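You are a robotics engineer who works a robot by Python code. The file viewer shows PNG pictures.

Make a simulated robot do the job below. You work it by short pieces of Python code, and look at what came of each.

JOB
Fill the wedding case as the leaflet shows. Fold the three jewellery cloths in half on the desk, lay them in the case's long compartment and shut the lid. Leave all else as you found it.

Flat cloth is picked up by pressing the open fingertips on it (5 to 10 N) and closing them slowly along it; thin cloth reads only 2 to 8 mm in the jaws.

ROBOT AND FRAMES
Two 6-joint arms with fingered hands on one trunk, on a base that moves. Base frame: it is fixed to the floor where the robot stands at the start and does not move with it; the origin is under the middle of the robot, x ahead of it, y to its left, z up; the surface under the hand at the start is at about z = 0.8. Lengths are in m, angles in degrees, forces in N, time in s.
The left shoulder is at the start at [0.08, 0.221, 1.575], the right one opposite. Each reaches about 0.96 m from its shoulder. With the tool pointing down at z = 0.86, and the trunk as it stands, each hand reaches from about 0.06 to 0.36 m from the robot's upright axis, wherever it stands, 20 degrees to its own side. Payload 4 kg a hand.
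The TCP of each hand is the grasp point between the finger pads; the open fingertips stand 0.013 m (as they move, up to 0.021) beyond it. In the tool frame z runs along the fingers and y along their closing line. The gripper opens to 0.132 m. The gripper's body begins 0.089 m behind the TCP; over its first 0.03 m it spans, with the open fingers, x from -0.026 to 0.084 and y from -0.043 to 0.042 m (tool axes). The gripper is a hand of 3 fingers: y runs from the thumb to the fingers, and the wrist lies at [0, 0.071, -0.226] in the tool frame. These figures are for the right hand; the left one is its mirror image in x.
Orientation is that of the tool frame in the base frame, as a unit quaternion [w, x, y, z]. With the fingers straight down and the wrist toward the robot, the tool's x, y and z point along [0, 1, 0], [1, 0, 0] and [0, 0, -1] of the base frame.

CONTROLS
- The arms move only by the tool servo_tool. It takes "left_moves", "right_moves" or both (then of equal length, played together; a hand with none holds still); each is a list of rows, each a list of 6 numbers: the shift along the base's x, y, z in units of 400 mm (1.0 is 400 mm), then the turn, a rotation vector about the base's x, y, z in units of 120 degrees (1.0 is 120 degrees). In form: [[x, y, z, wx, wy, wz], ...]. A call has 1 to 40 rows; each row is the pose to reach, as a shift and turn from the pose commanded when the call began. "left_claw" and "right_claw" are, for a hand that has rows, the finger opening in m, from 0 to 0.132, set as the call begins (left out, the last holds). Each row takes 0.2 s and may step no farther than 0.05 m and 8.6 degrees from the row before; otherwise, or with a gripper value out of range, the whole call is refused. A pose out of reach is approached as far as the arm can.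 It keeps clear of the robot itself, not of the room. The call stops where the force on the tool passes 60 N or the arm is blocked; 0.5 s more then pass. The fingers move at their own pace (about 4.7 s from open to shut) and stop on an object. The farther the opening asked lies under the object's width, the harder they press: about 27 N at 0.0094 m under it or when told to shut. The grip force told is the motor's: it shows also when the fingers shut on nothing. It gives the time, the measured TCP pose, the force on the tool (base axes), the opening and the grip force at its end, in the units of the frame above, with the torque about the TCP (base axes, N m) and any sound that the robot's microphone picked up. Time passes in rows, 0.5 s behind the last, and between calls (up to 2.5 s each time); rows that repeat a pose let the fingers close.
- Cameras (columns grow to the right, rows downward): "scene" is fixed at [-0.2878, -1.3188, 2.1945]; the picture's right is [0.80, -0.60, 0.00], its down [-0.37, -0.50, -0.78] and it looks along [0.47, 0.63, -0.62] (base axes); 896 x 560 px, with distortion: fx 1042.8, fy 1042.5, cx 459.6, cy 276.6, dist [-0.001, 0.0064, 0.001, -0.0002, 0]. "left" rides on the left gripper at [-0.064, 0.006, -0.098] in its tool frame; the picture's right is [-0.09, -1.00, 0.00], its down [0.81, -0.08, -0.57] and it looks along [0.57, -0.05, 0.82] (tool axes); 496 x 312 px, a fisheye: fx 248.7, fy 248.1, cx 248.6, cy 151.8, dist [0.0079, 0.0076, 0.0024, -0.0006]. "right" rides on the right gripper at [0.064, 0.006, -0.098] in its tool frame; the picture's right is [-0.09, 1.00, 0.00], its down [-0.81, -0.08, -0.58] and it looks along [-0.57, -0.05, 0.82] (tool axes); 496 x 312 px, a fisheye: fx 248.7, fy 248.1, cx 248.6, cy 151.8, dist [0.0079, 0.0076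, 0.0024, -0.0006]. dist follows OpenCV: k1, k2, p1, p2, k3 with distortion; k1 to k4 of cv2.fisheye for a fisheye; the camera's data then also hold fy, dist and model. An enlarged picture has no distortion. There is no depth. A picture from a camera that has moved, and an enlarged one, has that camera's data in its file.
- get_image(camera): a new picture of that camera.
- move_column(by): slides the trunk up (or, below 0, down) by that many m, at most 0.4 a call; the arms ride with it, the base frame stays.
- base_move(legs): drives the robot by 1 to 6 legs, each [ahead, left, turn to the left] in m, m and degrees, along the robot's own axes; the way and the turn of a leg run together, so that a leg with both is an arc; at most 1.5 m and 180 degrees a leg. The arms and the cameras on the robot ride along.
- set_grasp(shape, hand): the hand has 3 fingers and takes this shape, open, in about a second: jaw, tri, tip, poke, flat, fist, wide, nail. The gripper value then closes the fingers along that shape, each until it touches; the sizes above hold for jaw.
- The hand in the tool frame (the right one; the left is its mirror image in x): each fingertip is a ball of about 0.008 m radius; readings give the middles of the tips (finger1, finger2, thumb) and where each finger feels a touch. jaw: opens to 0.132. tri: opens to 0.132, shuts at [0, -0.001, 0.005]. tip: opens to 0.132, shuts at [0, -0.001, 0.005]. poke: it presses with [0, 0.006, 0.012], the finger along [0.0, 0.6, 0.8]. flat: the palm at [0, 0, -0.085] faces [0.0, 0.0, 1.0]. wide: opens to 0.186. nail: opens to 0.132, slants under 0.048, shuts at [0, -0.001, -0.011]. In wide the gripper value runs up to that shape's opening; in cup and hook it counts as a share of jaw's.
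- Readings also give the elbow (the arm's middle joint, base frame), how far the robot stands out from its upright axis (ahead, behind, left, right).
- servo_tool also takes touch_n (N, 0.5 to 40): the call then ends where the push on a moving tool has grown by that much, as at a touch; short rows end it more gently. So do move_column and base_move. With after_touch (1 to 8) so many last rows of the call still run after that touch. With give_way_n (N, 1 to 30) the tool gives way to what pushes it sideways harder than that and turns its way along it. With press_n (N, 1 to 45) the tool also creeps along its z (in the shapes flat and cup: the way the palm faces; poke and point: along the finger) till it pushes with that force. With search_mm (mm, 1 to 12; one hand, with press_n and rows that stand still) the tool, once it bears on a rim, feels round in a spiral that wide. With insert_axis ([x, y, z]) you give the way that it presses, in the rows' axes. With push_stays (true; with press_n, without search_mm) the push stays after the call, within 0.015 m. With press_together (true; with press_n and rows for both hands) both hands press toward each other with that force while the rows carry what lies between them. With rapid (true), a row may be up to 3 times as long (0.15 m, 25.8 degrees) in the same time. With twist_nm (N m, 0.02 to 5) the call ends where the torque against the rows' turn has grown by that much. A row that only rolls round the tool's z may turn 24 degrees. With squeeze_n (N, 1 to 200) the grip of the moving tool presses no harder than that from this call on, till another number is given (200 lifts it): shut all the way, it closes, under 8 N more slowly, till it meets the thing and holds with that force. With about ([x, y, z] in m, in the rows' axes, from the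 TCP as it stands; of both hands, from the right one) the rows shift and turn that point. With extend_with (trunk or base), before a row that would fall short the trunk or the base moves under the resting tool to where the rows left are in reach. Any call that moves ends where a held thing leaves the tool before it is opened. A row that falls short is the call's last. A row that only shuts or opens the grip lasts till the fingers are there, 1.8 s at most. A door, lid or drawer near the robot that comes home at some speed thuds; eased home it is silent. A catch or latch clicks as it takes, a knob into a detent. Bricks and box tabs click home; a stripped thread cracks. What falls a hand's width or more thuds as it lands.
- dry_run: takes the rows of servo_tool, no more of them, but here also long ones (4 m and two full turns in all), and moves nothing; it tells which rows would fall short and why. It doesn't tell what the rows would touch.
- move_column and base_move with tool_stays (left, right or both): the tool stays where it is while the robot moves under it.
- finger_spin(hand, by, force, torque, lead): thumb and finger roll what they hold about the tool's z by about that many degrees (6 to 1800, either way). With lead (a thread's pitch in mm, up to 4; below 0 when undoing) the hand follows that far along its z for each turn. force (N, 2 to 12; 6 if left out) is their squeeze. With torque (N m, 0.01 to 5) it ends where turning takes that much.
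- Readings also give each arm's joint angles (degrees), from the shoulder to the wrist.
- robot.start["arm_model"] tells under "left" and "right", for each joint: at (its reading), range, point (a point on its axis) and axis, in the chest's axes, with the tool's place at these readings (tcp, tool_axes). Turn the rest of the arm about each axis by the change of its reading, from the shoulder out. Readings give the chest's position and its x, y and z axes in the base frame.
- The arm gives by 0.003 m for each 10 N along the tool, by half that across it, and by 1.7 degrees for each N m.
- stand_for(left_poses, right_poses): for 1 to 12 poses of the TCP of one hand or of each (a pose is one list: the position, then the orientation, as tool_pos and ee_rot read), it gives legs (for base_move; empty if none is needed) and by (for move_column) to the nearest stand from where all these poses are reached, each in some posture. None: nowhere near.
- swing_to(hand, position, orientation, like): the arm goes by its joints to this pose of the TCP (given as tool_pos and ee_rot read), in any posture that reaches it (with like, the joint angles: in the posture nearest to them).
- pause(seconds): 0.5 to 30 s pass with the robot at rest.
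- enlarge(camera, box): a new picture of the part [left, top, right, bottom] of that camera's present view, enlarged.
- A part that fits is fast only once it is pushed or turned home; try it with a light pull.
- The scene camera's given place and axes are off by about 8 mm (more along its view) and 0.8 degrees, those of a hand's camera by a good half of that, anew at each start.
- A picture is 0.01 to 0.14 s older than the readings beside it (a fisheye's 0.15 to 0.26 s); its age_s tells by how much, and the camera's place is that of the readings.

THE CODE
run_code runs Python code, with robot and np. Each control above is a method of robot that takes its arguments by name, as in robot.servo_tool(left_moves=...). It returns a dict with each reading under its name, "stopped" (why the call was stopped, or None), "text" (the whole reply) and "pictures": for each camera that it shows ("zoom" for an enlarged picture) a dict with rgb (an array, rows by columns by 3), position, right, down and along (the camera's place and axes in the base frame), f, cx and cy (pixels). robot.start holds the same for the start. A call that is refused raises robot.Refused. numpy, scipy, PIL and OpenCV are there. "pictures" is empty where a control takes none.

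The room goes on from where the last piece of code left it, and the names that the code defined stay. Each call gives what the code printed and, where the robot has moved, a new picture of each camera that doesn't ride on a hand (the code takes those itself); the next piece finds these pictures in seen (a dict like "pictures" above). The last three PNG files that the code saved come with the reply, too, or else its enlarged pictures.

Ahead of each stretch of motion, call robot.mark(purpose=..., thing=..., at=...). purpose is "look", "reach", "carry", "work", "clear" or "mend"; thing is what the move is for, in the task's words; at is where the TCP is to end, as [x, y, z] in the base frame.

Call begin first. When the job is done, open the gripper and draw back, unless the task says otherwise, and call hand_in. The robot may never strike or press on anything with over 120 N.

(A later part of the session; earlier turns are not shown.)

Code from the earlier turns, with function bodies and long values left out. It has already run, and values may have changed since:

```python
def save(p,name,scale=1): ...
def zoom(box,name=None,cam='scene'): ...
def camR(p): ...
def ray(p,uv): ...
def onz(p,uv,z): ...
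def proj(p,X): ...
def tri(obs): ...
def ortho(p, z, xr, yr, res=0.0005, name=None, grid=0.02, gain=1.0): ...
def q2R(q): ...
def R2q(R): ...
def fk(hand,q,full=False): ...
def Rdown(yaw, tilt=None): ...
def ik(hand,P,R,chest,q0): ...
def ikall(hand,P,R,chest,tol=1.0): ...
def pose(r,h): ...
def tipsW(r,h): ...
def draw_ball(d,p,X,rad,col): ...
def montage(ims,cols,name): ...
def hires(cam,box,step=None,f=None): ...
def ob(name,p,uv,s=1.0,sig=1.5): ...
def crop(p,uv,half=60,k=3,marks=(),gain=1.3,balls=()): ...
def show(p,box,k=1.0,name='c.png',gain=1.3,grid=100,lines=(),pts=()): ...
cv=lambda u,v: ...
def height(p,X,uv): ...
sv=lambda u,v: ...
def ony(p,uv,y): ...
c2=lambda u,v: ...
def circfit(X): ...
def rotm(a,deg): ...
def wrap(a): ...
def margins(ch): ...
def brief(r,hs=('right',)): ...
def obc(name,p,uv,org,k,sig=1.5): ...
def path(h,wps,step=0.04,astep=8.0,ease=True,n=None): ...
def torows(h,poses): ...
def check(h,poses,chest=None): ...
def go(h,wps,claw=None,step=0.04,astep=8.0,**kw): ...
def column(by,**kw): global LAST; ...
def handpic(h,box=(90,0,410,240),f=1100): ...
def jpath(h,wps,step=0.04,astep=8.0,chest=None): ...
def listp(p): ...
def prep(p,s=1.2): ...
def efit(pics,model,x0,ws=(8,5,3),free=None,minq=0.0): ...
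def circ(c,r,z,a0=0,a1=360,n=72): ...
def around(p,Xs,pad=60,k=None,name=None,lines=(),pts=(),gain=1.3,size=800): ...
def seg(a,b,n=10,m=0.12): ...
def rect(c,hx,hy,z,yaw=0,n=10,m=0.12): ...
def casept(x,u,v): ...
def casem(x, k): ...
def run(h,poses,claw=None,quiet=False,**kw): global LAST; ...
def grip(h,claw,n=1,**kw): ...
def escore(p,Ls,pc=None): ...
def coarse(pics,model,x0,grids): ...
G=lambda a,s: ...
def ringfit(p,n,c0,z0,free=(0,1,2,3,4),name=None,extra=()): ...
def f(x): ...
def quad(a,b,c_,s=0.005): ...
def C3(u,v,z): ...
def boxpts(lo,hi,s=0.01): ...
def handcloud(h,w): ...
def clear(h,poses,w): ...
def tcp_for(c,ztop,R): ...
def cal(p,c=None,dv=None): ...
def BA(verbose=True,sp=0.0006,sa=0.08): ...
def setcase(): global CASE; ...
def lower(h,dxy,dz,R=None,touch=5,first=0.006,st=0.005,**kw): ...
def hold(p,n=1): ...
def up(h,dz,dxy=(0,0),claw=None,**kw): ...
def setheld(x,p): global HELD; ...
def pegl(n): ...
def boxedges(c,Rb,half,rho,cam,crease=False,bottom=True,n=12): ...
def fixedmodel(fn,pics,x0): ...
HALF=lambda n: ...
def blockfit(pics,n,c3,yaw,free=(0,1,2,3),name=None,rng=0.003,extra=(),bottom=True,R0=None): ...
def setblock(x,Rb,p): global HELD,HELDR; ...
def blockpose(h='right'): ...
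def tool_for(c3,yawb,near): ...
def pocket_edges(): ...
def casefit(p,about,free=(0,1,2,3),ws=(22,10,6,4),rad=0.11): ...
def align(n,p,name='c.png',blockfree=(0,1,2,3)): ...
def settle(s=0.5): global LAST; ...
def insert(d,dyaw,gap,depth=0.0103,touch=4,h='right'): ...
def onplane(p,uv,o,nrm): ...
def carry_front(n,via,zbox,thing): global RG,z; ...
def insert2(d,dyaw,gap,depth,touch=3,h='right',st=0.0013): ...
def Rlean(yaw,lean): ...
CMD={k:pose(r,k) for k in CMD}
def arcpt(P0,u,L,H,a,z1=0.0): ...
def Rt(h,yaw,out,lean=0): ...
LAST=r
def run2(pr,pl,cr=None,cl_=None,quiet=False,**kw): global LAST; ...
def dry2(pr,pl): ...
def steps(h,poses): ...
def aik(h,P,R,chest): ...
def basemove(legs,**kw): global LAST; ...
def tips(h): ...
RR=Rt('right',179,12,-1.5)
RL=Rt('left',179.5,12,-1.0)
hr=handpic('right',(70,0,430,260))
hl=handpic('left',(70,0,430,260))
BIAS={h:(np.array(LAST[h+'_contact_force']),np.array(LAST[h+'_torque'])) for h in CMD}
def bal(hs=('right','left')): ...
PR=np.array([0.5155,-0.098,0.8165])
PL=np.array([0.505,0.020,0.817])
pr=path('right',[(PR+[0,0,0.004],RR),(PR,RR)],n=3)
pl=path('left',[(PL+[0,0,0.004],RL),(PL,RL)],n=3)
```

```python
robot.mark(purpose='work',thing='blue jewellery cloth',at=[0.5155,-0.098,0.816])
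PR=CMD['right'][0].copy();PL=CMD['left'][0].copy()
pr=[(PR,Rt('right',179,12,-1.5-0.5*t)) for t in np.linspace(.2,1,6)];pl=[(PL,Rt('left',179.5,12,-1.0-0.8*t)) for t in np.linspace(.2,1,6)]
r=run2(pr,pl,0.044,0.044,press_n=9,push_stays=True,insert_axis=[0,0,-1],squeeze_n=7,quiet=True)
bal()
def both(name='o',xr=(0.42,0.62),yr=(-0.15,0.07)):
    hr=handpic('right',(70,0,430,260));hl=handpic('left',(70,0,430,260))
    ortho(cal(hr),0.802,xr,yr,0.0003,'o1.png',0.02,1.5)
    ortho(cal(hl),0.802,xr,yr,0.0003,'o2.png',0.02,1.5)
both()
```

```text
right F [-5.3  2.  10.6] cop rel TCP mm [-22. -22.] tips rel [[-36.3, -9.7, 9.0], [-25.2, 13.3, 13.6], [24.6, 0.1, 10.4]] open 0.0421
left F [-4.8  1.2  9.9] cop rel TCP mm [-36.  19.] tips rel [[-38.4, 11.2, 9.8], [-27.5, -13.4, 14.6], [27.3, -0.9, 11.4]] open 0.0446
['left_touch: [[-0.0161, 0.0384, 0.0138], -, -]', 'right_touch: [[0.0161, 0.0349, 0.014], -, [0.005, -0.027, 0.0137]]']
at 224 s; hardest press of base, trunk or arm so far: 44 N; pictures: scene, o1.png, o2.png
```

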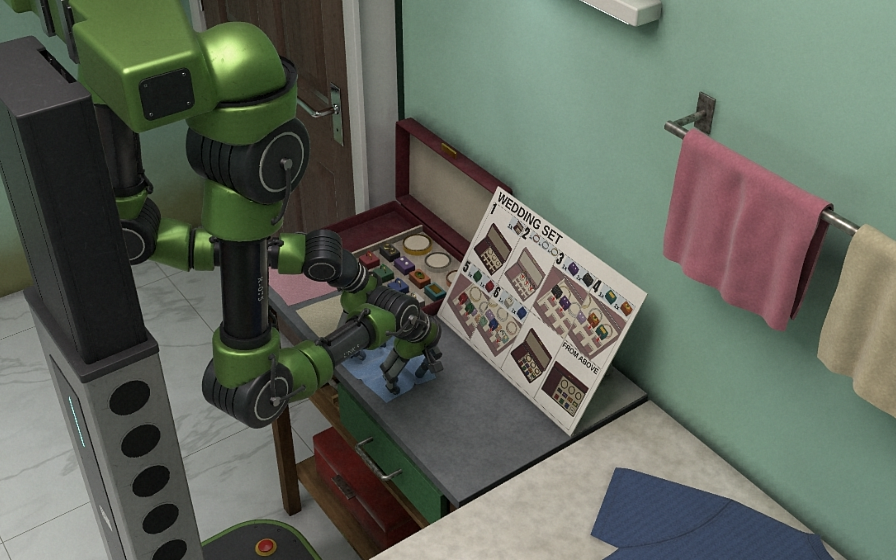

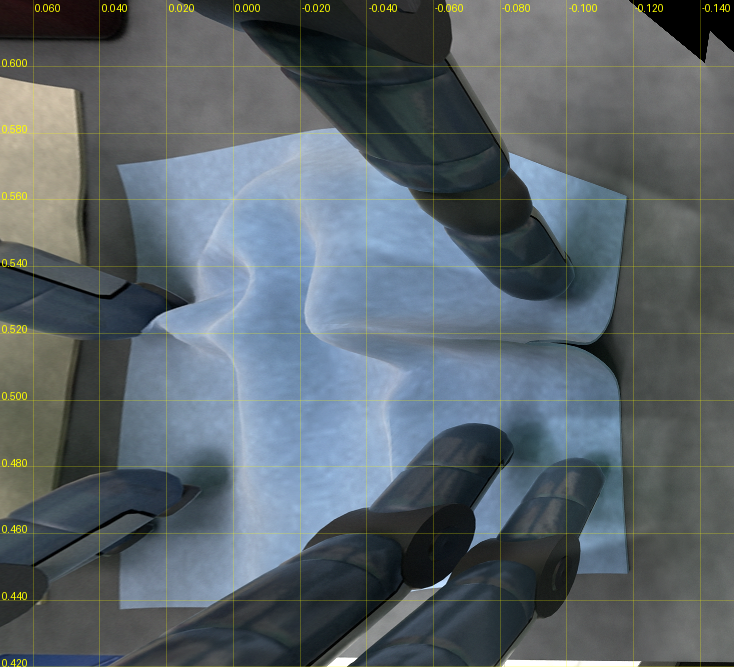

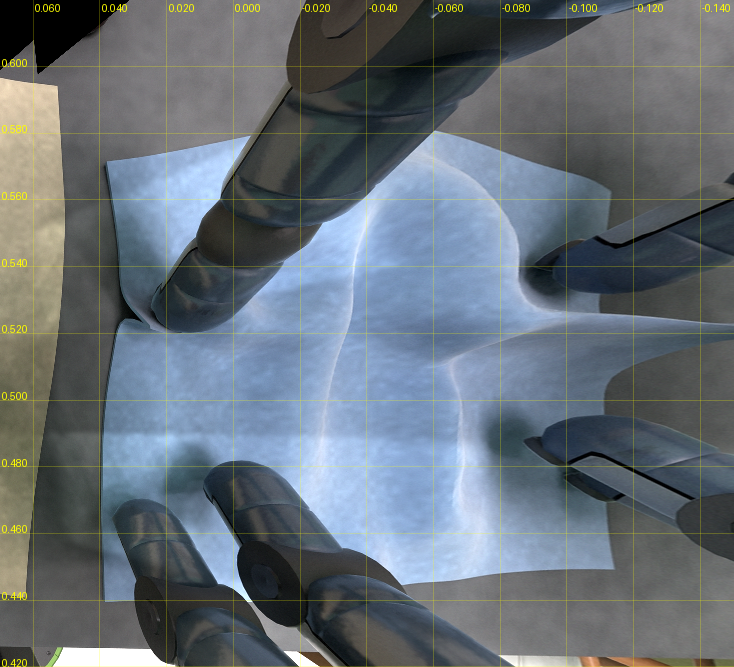

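```python
robot.mark(purpose='mend',thing='blue jewellery cloth',at=[0.495,0.02,0.816])
PL=CMD['left'][0].copy()
kw=dict(press_n=6,push_stays=True,insert_axis=[0,0,-1],quiet=True)
r=run('left',[(PL,Rt('left',179.5,12,-1.0))]*4+[(PL,Rt('left',179.5,12,-1.6)),(PL,Rt('left',179.5,12,-2.0))]+[(PL,Rt('left',179.5,12,-2.0))]*2,0.066,**kw)
bal()
PL=CMD['left'][0].copy()
pl=[(PL+[-0.012*t,0,0],Rt('left',179.5,12,-2.0-0.9*t)) for t in (0.35,0.65,0.9,1,1)]
r=run('left',pl,0.042,**kw)
bal()
both()
```

```text
right F [-5.1  2.1  9.8] cop rel TCP mm [-12. -25.] tips rel [[-36.9, -9.6, 8.5], [-27.7, 13.2, 14.4], [26.5, 0.6, 9.6]] open 0.0421
left F [1.  0.1 5.8] cop rel TCP mm [-34.  26.] tips rel [[-41.2, 11.3, 10.2], [-41.6, -11.9, 14.9], [42.4, -1.9, 11.5]] open 0.0655
['left_touch: [[-0.0162, 0.0421, 0.014], -, -]', 'right_touch: [[0.0159, 0.0356, 0.0143], -, [0.0049, -0.029, 0.0141]]']
right F [-4.6  2.   9.2] cop rel TCP mm [-13. -19.] tips rel [[-36.9, -9.7, 8.6], [-27.7, 13.2, 14.4], [26.5, 0.6, 9.8]] open 0.0421
left F [-2.1 -0.9  8. ] cop rel TCP mm [-30.  32.] tips rel [[-27.1, 10.8, 10.4], [-24.5, -13.5, 14.8], [23.6, 0.0, 10.7]] open 0.0373
['left_touch: [[-0.0164, 0.0265, 0.0121], -, [-0.0055, -0.0263, 0.0126]]', 'right_touch: [[0.0161, 0.0362, 0.0154], -, [0.0047, -0.0286, 0.014]]']
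at 228 s; hardest press of base, trunk or arm so far: 44 N; pictures: scene, o1.png, o2.png
```

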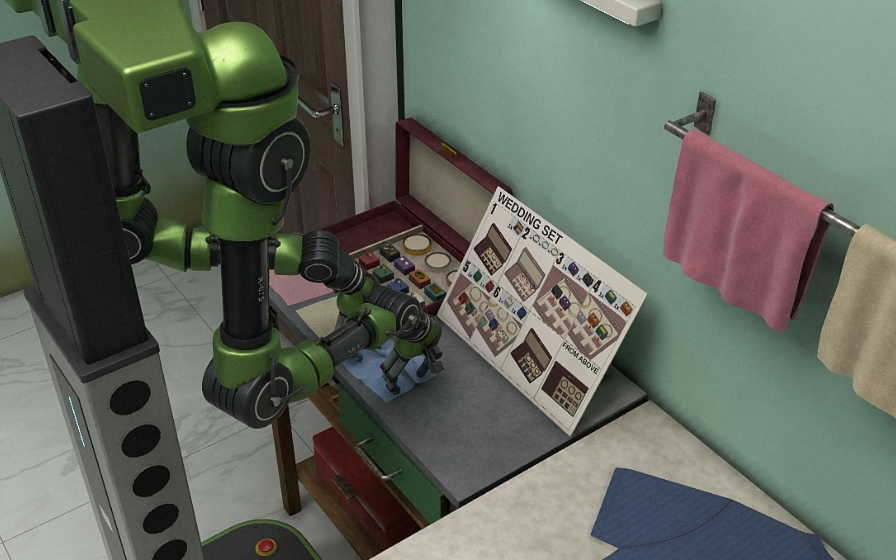

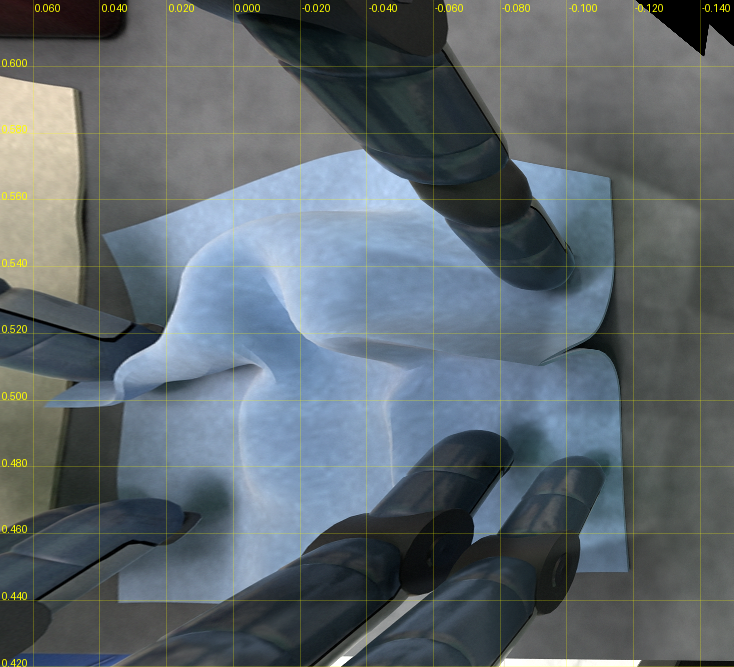

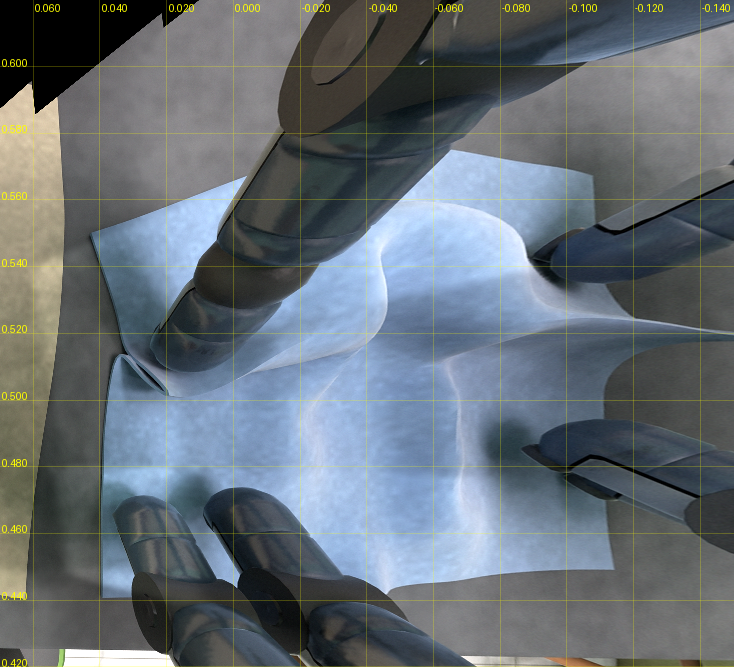

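```python
robot.mark(purpose='work',thing='blue jewellery cloth',at=[0.524,-0.098,0.815])
PR=CMD['right'][0].copy();PL=CMD['left'][0].copy()
ts=(0.3,0.55,0.8,1,1,1,1,1)
pr=[(PR+[0.008*t,0,0],Rt('right',179,12,-2.0-1.6*t)) for t in ts];pl=[(PL+[0.012*t,0,0],Rt('left',179.5,12,-2.9-1.0*t)) for t in ts]
r=run2(pr,pl,0.013,0.013,**kw)
bal()
hr=handpic('right',(130,60,370,270));hl=handpic('left',(130,60,370,270))
save(hr,'r1.png',1);save(hl,'l1.png',1)
z=zoom([350,330,455,405],'z1.png')
```

```text
right F [-4.7 -0.3  6.8] cop rel TCP mm [  0. -21.] tips rel [[-19.7, -10.5, 9.2], [-12.7, 12.7, 14.1], [12.5, 0.3, 11.3]] open 0.0212
left F [-4.   0.5  7.2] cop rel TCP mm [-10.  30.] tips rel [[-17.3, 11.0, 9.5], [-12.2, -12.2, 16.3], [10.2, -0.2, 14.2]] open 0.017
['left_touch: [[-0.0159, 0.0149, 0.0139], -, -]', 'right_touch: [[0.0169, 0.0175, 0.0129], -, -]']
at 230 s; hardest press of base, trunk or arm so far: 44 N; pictures: scene, r1.png, l1.png, z1.png
```

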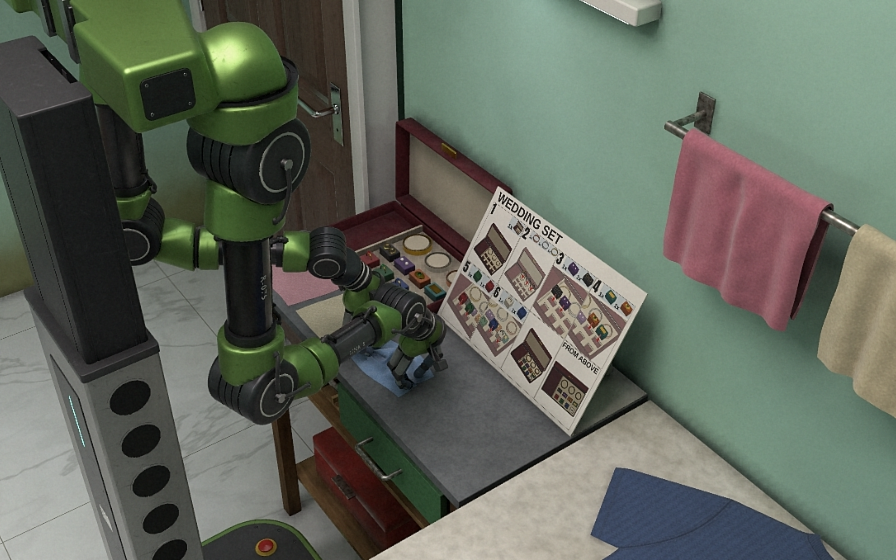

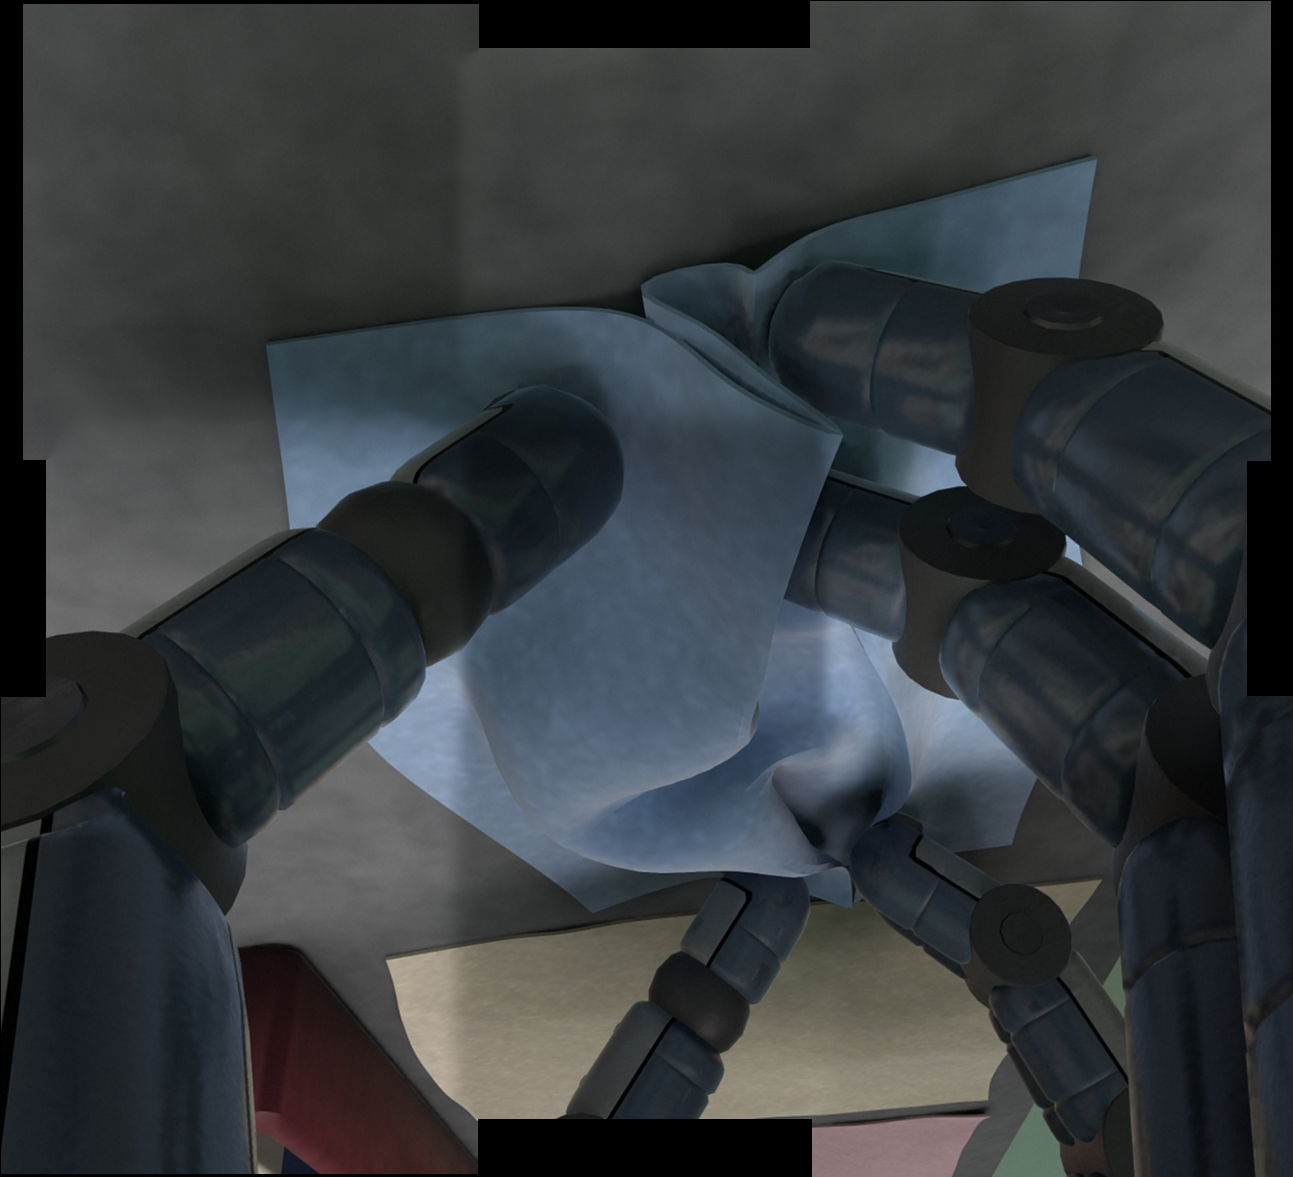

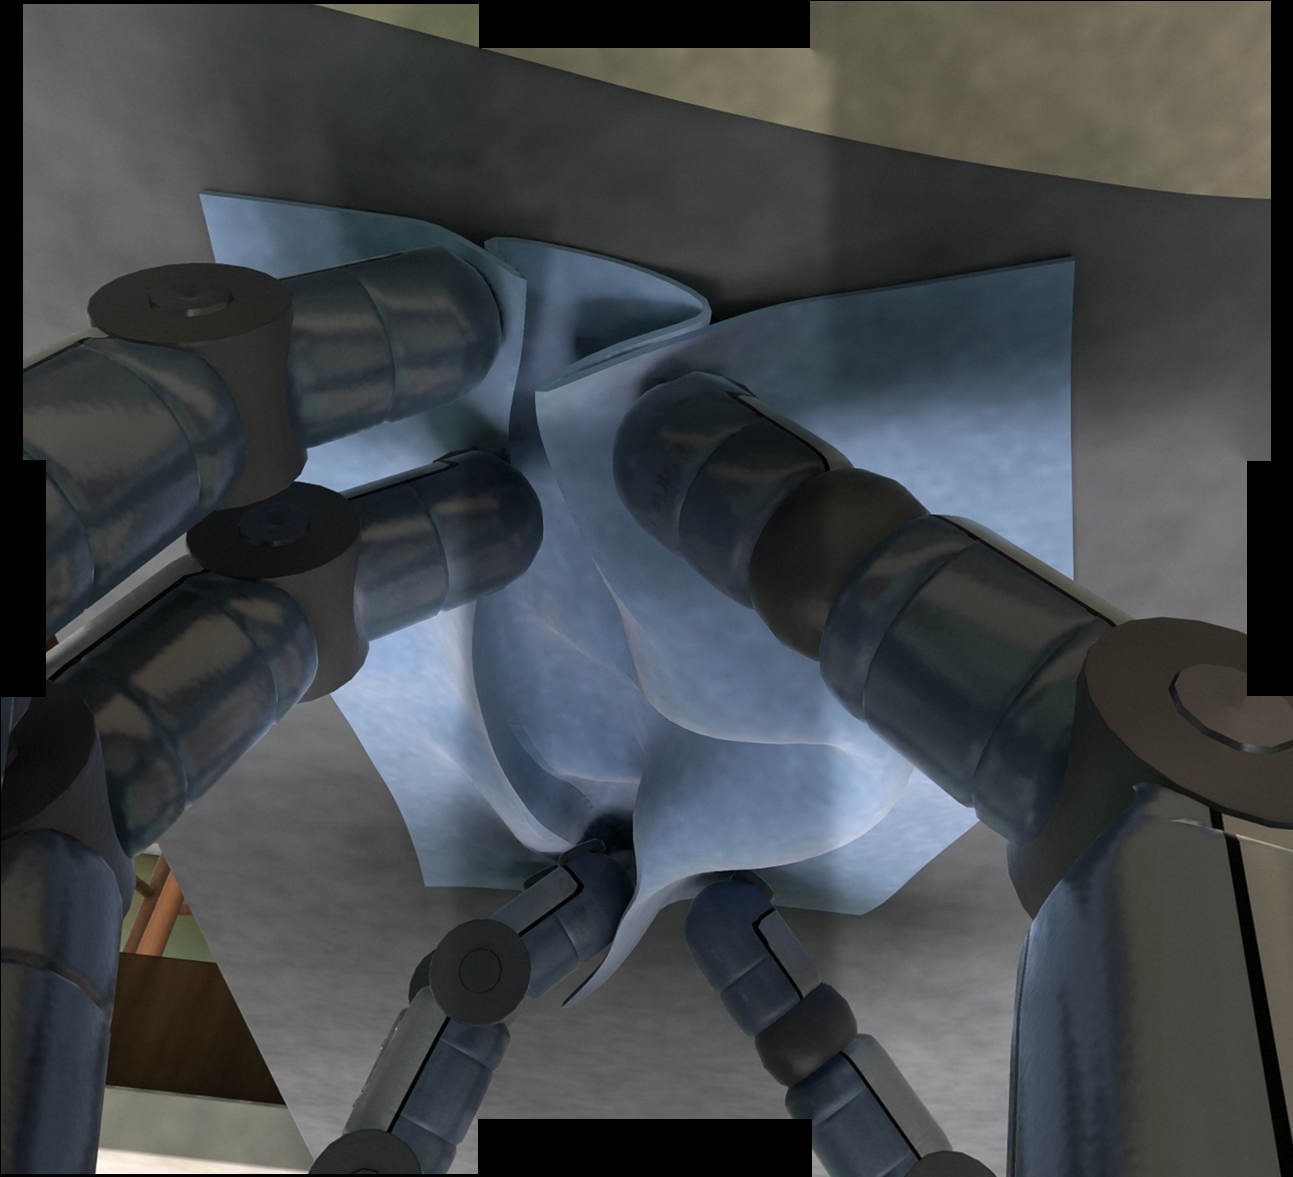

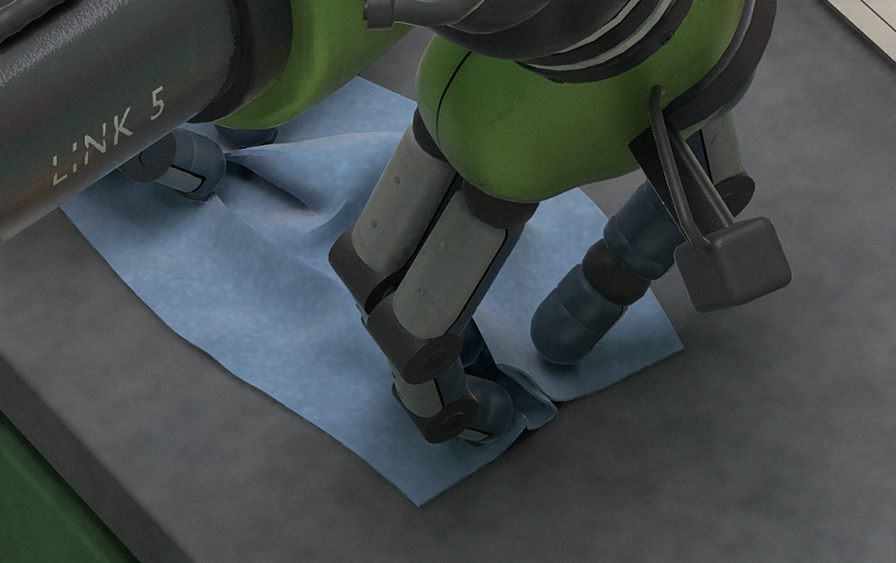

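```python
PR,RR=CMD['right'];PL,RL=CMD['left']
r=run2([(PR,RR)]*6,[(PL,RL)]*6,0.0,0.0,press_n=4,insert_axis=[0,0,-1],squeeze_n=8,quiet=True)
print(r['stopped'],r['right_grasp_force'],r['left_grasp_force']);bal()
PR,RR=CMD['right'];PL,RL=CMD['left']
robot.mark(purpose='work',thing='blue jewellery cloth',at=[float(PR[0]),float(PR[1]),0.885])
r=run2([(PR+[0,0,d],RR) for d in (0.004,0.010,0.018,0.022)],[(PL+[0,0,d],RL) for d in (0.004,0.010,0.018,0.022)],quiet=True)
print(r['stopped'],r['right_grasp_force'],r['left_grasp_force']);bal()
hr=handpic('right',(130,60,370,270),f=800);hl=handpic('left',(130,60,370,270),f=800)
save(hr,'r1.png',1);save(hl,'l1.png',1)
z=zoom([350,320,455,405],'z1.png')
```

```text
stopped in row 4 (right hand): the held thing left the tool; the commanded pose is now the measured one 8.2 8.3
right F [-1.6  0.   0.9] cop rel TCP mm [146.   0.] tips rel [[-10.1, -10.7, 9.7], [-7.5, 12.6, 15.1], [8.1, 0.5, 12.8]] open 0.0099
left F [-1.9 -0.4  2.2] cop rel TCP mm [44. 39.] tips rel [[-9.2, 11.1, 9.9], [-7.0, -12.5, 15.9], [6.9, -0.6, 13.2]] open 0.0099
['left_touch: [[-0.0165, 0.0069, 0.0133], -, -]', 'right_touch: [[0.016, 0.0079, 0.0117], -, -]']
stopped in row 4 (left hand): the held thing left the tool; the commanded pose is now the measured one 3.4 5.0
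right F [ 0.   0.6 -0.6] cop rel TCP mm [  40. -221.] tips rel [[-7.9, -10.0, 29.5], [-6.6, 12.7, 34.5], [7.9, 0.5, 31.4]] open 0.0028
left F [0.  0.1 0.2] cop rel TCP mm [-40. -47.] tips rel [[-6.5, 10.5, 28.1], [-8.0, -13.1, 33.0], [7.6, -1.6, 32.1]] open 0.0
[]
at 233 s; hardest press of base, trunk or arm so far: 44 N; pictures: scene, r1.png, l1.png, z1.png
```

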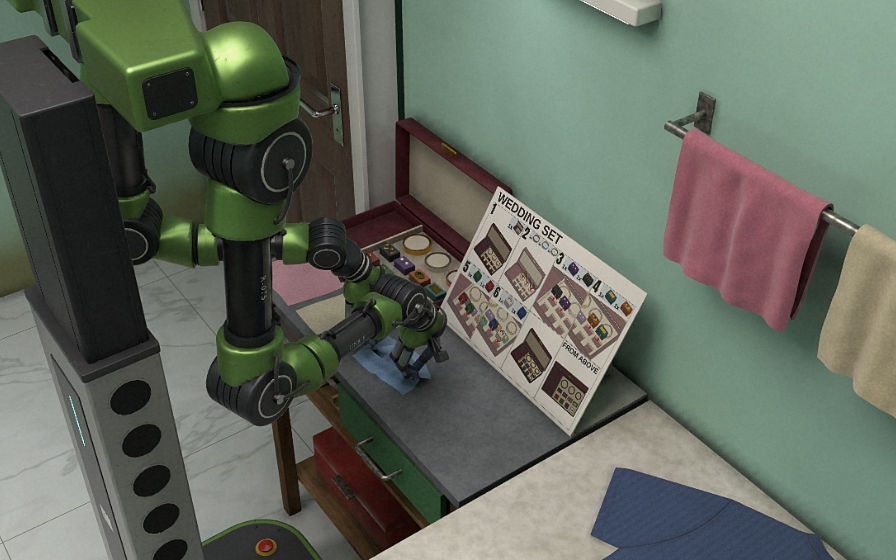

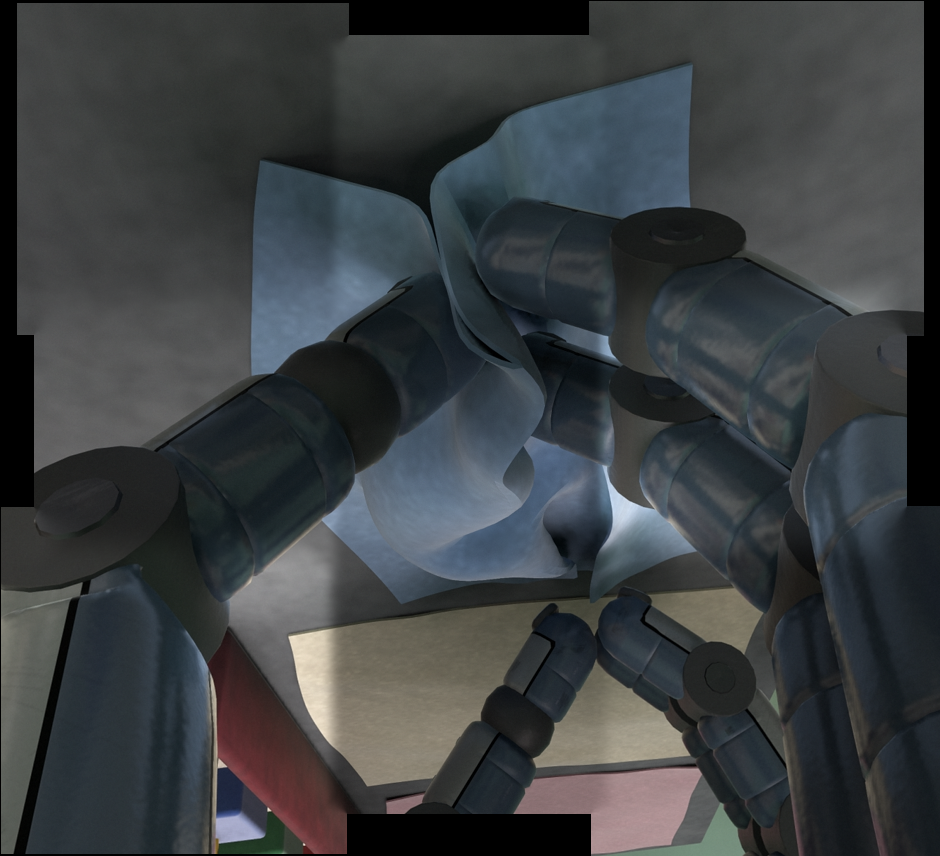

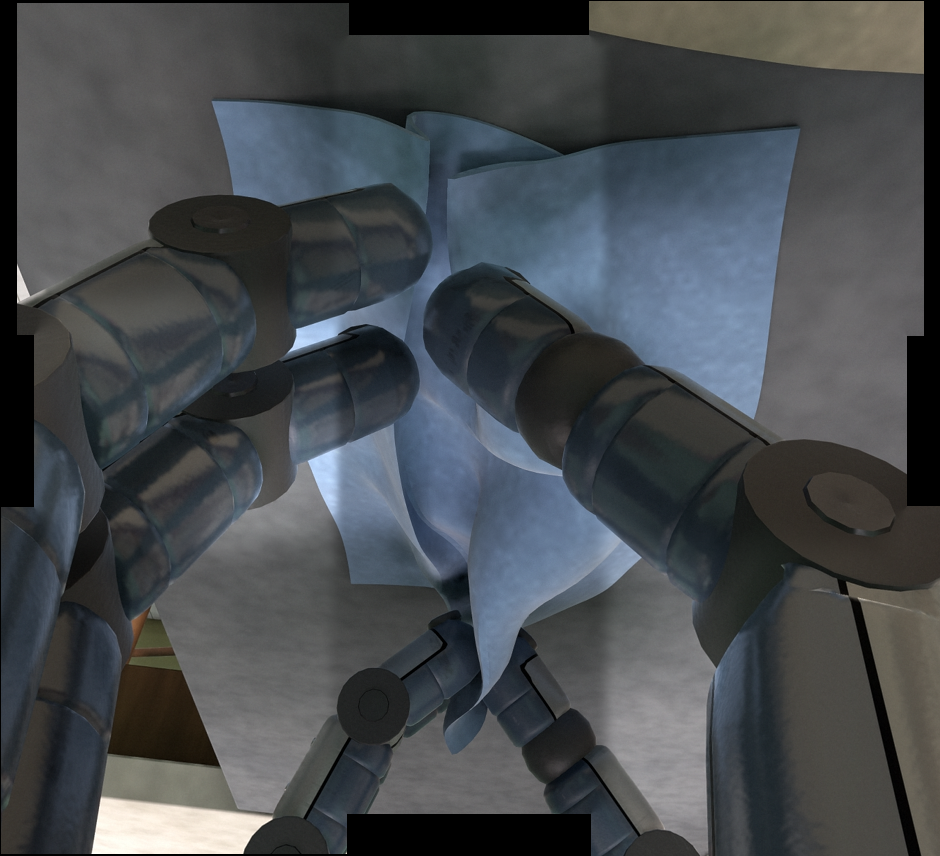

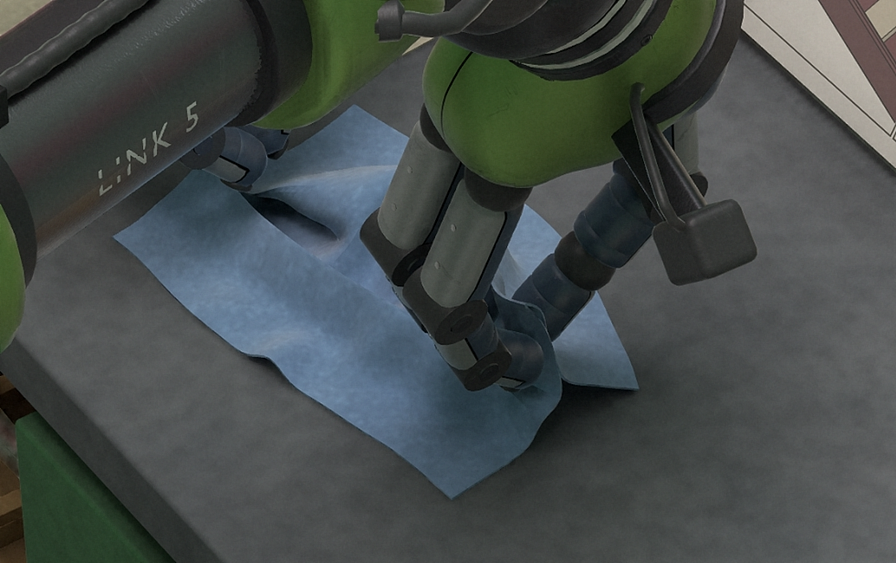

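```python
def thumbpose(h,T,w,th,out=10,yaw=180):
    R=Rt(h,yaw,out,th);return (np.array(T)-R@np.array([0,-(w/2+.009),.004]),R)
for bx in (0.114,0.06,0.02,-0.02):
  for cz in (1.42,1.493):
    ch=[bx,0.0,cz];s=''
    for nm,T,w,th in (('start',(0.468,-0.065,0.81),0.045,20),('pinch',(0.42,-0.065,0.81),0,45),('p55',(0.42,-0.065,0.81),0,55),('top',(0.48,-0.065,0.88),0,10),('end',(0.56,-0.065,0.82),0,-20)):
        q,m=aik('right',*thumbpose('right',T,w,th),ch);s+=' %s %3.0f %s'%(nm,m,np.round(q[[0,1,3,4,5,6]]).astype(int).tolist())
    print(bx,cz,s)
hr=handpic('right',(300,0,496,200),f=700);hl=handpic('left',(0,0,196,200),f=700)
ortho(cal(hr),0.800,(0.39,0.47),(-0.2,0.1),0.0003,'o1.png',0.01,1.5)
ortho(cal(hl),0.800,(0.39,0.47),(-0.2,0.1),0.0003,'o2.png',0.01,1.5)
z=zoom([320,370,460,500],'z1.png')
```

```text
0.114 1.42  start  33 [-48, -33, 113, -57, -41, -99] pinch  24 [-83, -34, 100, -92, -75, -59] p55  17 [-90, -31, 91, -98, -86, -53] top  21 [-34, -27, 126, -23, -54, -137] end  14 [-17, 1, 97, 1, -77, -158]
0.114 1.493  start  37 [-48, -29, 98, -69, -36, -83] pinch  24 [-83, -28, 82, -95, -75, -47] p55  17 [-90, -23, 70, -99, -88, -41] top  33 [-34, -26, 114, -28, -43, -130] end  14 [-17, 2, 84, 1, -65, -158]
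0.06 1.42  start  37 [-36, -27, 110, -46, -34, -114] pinch  34 [-60, -32, 99, -102, -53, -58] p55  36 [-65, -30, 90, -112, -65, -48] top  26 [-27, -19, 121, -17, -54, -146] end  12 [-15, 9, 87, 2, -75, -160]
0.06 1.493  start  42 [-36, -24, 95, -62, -27, -96] pinch  41 [-60, -25, 81, -110, -56, -44] p55  42 [-65, -22, 70, -117, -70, -36] top  31 [-27, -19, 109, -20, -42, -141] end  12 [-15, 10, 74, 2, -63, -160]
0.02 1.42  start  41 [-30, -22, 106, -38, -31, -124] pinch  37 [-47, -29, 97, -108, -42, -56] p55  39 [-51, -27, 89, -121, -54, -43] top  21 [-24, -14, 117, -13, -54, -151] end  11 [-14, 15, 79, 3, -73, -161]
0.02 1.493  start  47 [-30, -19, 91, -55, -23, -106] pinch  44 [-47, -22, 79, -119, -46, -40] p55  36 [-51, -19, 68, -128, -61, -31] top  26 [-24, -14, 105, -16, -42, -146] end  10 [-14, 17, 64, 3, -60, -162]
-0.02 1.42  start  39 [-26, -17, 103, -31, -30, -133] pinch  41 [-38, -25, 95, -113, -33, -54] p55  35 [-41, -23, 87, -129, -45, -38] top  18 [-21, -8, 112, -11, -54, -154] end  10 [-13, 22, 69, 3, -70, -162]
-0.02 1.493  start  52 [-26, -14, 87, -48, -21, -115] pinch  37 [-38, -19, 77, -127, -39, -36] p55  26 [-41, -15, 66, -138, -54, -26] top  21 [-21, -8, 100, -13, -42, -151] end   9 [-13, 25, 52, 4, -56, -163]
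at 233 s; hardest press of base, trunk or arm so far: 44 N; pictures: o1.png, o2.png, z1.png
```

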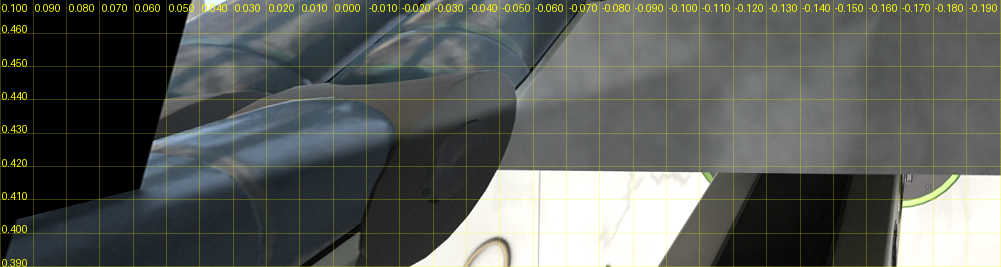

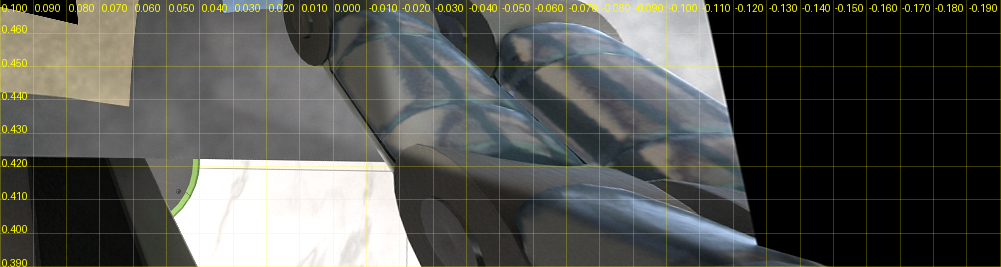

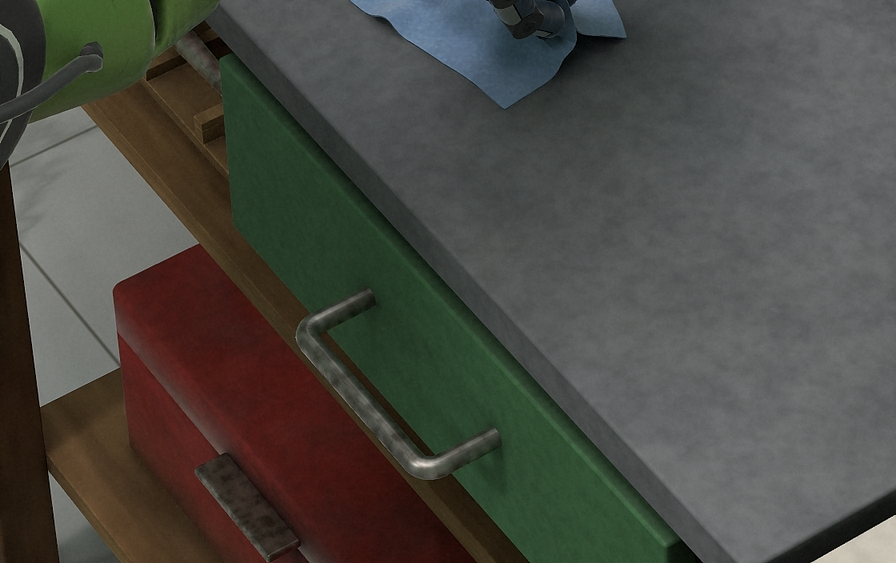

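```python
z['cam']='scene';c=cal(z)
for px in ((372,297),(497,437),(228,58)):
    o,d=np.array(c['position']),None
    try:
        rr=ray(c,px);rr=rr if isinstance(rr,np.ndarray) and rr.shape==(3,) else rr[1]
        print(np.round(o+rr*(0.418-o[0])/rr[0],3))
    except Exception as e: print(e)
robot.mark(purpose='mend',thing='blue jewellery cloth',at=[0.52,-0.098,0.816])
PR=np.array([CMD['right'][0][0]-0.002,-0.098,0.817]);PL=np.array([CMD['left'][0][0]+0.002,0.020,0.8175])
pr=path('right',[(PR,Rt('right',179,12,-4.5))],n=5);pl=path('left',[(PL,Rt('left',179.5,12,-5))],n=5)
r=run2(pr,pl,0.0,0.018,quiet=True)
print(r['stopped'])
r=run2([pr[-1]]*4,[pl[-1]]*4,0.018,0.022,**kw)
bal()
PR=CMD['right'][0].copy();PL=CMD['left'][0].copy()
dd=np.clip(37+5.4*np.arange(1,17),None,112);pit=np.degrees(np.arcsin(2.7/dd))
pr=[(PR,Rt('right',179,12,-a)) for a in pit];pl=[(PL,Rt('left',179.5,12,-a*1.15)) for a in pit]
r=run2(pr,pl,0.095,0.095,**dict(kw,press_n=7))
print(r['stopped']);bal()
both()
```

```text
index 1 is out of bounds for axis 0 with size 1
index 1 is out of bounds for axis 0 with size 1
index 1 is out of bounds for axis 0 with size 1
None
right F [-0.7  0.9  0.3] cop rel TCP mm [ 242. -328.] tips rel [[-17.8, -10.2, 8.6], [-17.6, 13.1, 15.5], [17.5, 1.0, 11.3]] open 0.0166
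left F [-1.8  0.   8.1] cop rel TCP mm [20. 23.] tips rel [[-19.6, 10.8, 10.9], [-18.8, -12.7, 14.5], [18.1, -1.4, 11.1]] open 0.0214
['left_touch: [-, -, [-0.0049, -0.0208, 0.0148]]']
None
right F [0.4 0.8 6.7] cop rel TCP mm [ 11. -33.] tips rel [[-51.6, -10.5, 9.1], [-48.9, 13.8, 13.7], [57.5, 0.1, 8.9]] open 0.0867
left F [ 0.1 -1.1  7.3] cop rel TCP mm [ 8. 20.] tips rel [[-51.0, 10.5, 9.5], [-49.0, -13.0, 13.2], [55.7, -1.2, 10.0]] open 0.0872
['left_touch: [[-0.0166, 0.0526, 0.0141], -, [-0.0048, -0.0616, 0.0129]]', 'right_touch: [[0.0162, 0.0529, 0.0146], -, [0.0049, -0.0634, 0.0117]]']
at 240 s; hardest press of base, trunk or arm so far: 44 N; pictures: scene, o1.png, o2.png
```

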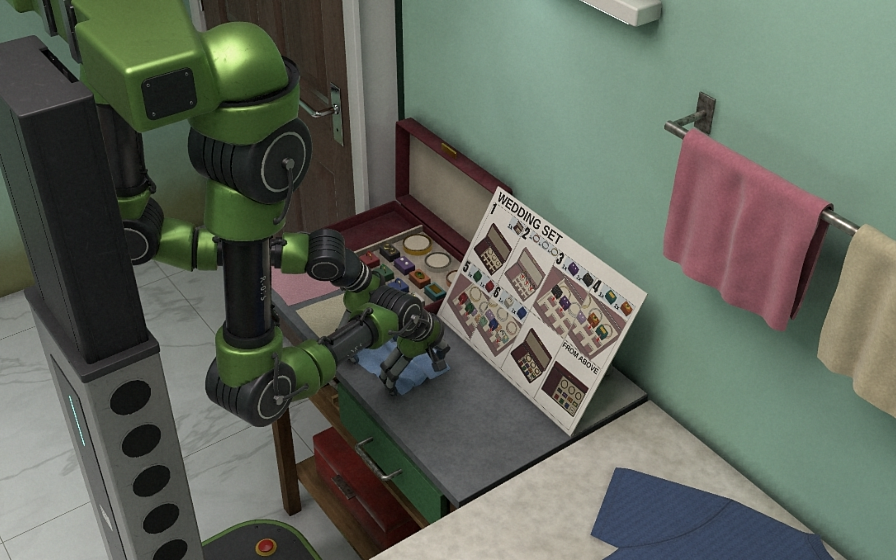

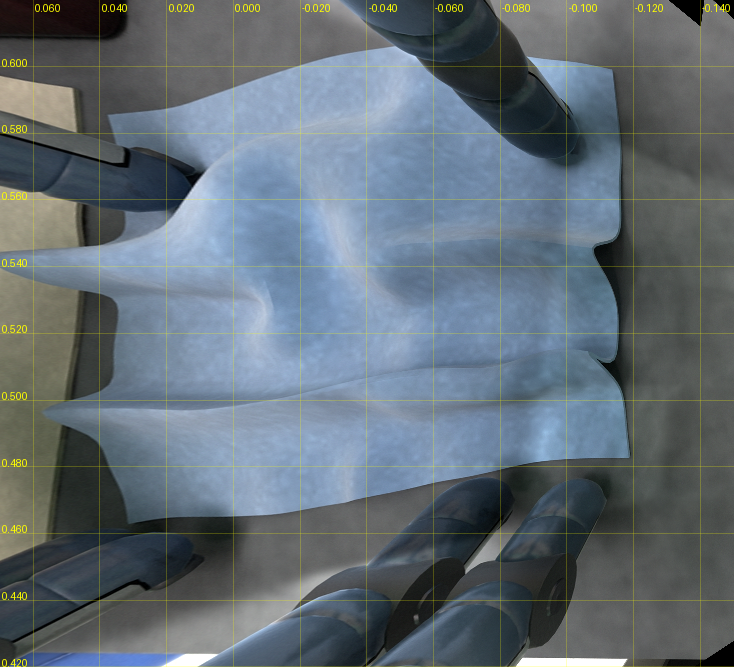

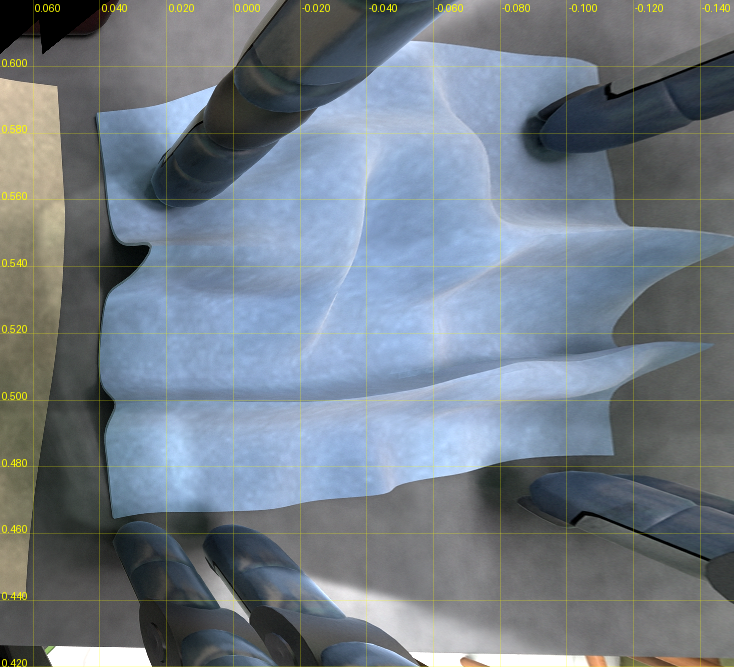

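```python
o=np.array(c['position'])
for px in ((372,297),(497,437),(228,58)):
    d=np.array(ray(c,px)).reshape(-1,3)[-1];print(np.round(o+d*(0.418-o[0])/d[0],3))
XE=0.420
def fingerclear(h,poses,ws):
    out=[]
    for (P,R),w in zip(poses,np.broadcast_to(ws,len(poses))):
        m=9
        for x in (.012,-.012):
            for v in ([x,w/2+.008,.005],[x,w/2+.016,-.003]):
                p=P+R@np.array(v);dx=max(XE-p[0],0);dz=max(p[2]-0.8,0);m=min(m,np.hypot(dx,dz)-.010)
        out.append(round(m*1e3,1))
    return out
W0=0.075;TH0=12
TR=np.array([0.497,-0.101,0.8095]);TL=np.array([0.479,0.021,0.8095])
def approach(h,T,w,th,yaw=180,n=9):
    P,R=CMD[h];Pe,Re=thumbpose(h,T,w,th,12,yaw)
    return path(h,[(P+[-0.004,0,0.022],R),(Pe+[0.008,0,0.03],Re),(Pe+[0,0,0.003],Re)],n=n)
pr=approach('right',TR,W0,TH0);pl=approach('left',TL,W0,TH0)
ws=np.clip(0.09-0.0056*np.arange(9),W0,None)
print(steps('right',pr),steps('left',pl),fingerclear('right',pr,ws),fingerclear('left',pl,ws));check('right',pr);check('left',pl)
d=dry2(pr+[thumbpose('right',(0.445,-0.104,0.81),W0,TH0,12),thumbpose('right',(0.417,-0.104,0.81),0,50,12)],pl+[thumbpose('left',(0.445,0.024,0.81),W0,TH0,12),thumbpose('left',(0.417,0.024,0.81),0,50,12)])
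```

```text
[ 0.418 -0.107  0.716]
[ 0.418 -0.204  0.713]
[0.418 0.007 0.774]
(np.float64(0.0167), np.float64(3.05)) (np.float64(0.0182), np.float64(3.03)) [np.float64(10.7), np.float64(20.3), np.float64(17.5), np.float64(14.8), np.float64(11.7), np.float64(8.5), np.float64(4.6), np.float64(1.1), np.float64(2.3)] [np.float64(11.3), np.float64(21.0), np.float64(18.2), np.float64(15.4), np.float64(13.0), np.float64(16.8), np.float64(18.5), np.float64(19.2), np.float64(20.3)]
rows 9 min margin 16.5 at 0 [ -18.  -15.    0.   99.   -4.  -45. -156.] end [ -28.  -29.    0.  102.  -34.  -24. -124.] max dq 8.0
rows 9 min margin 32.2 at 0 [ -30.  -12.    0.   97.  -14.  -47. -140.] end [-49. -25.   0.  99. -50. -39. -98.] max dq 10.0
every row is in reach
left fingertips at the last pose, as now bent (base frame): [[0.379, 0.036, 0.759], [0.378, 0.012, 0.763], [0.446, 0.025, 0.843]]
right fingertips at the last pose, as now bent (base frame): [[0.38, -0.116, 0.758], [0.377, -0.092, 0.763], [0.447, -0.105, 0.843]]
at 240 s; hardest press of base, trunk or arm so far: 44 N; pictures: scene
```

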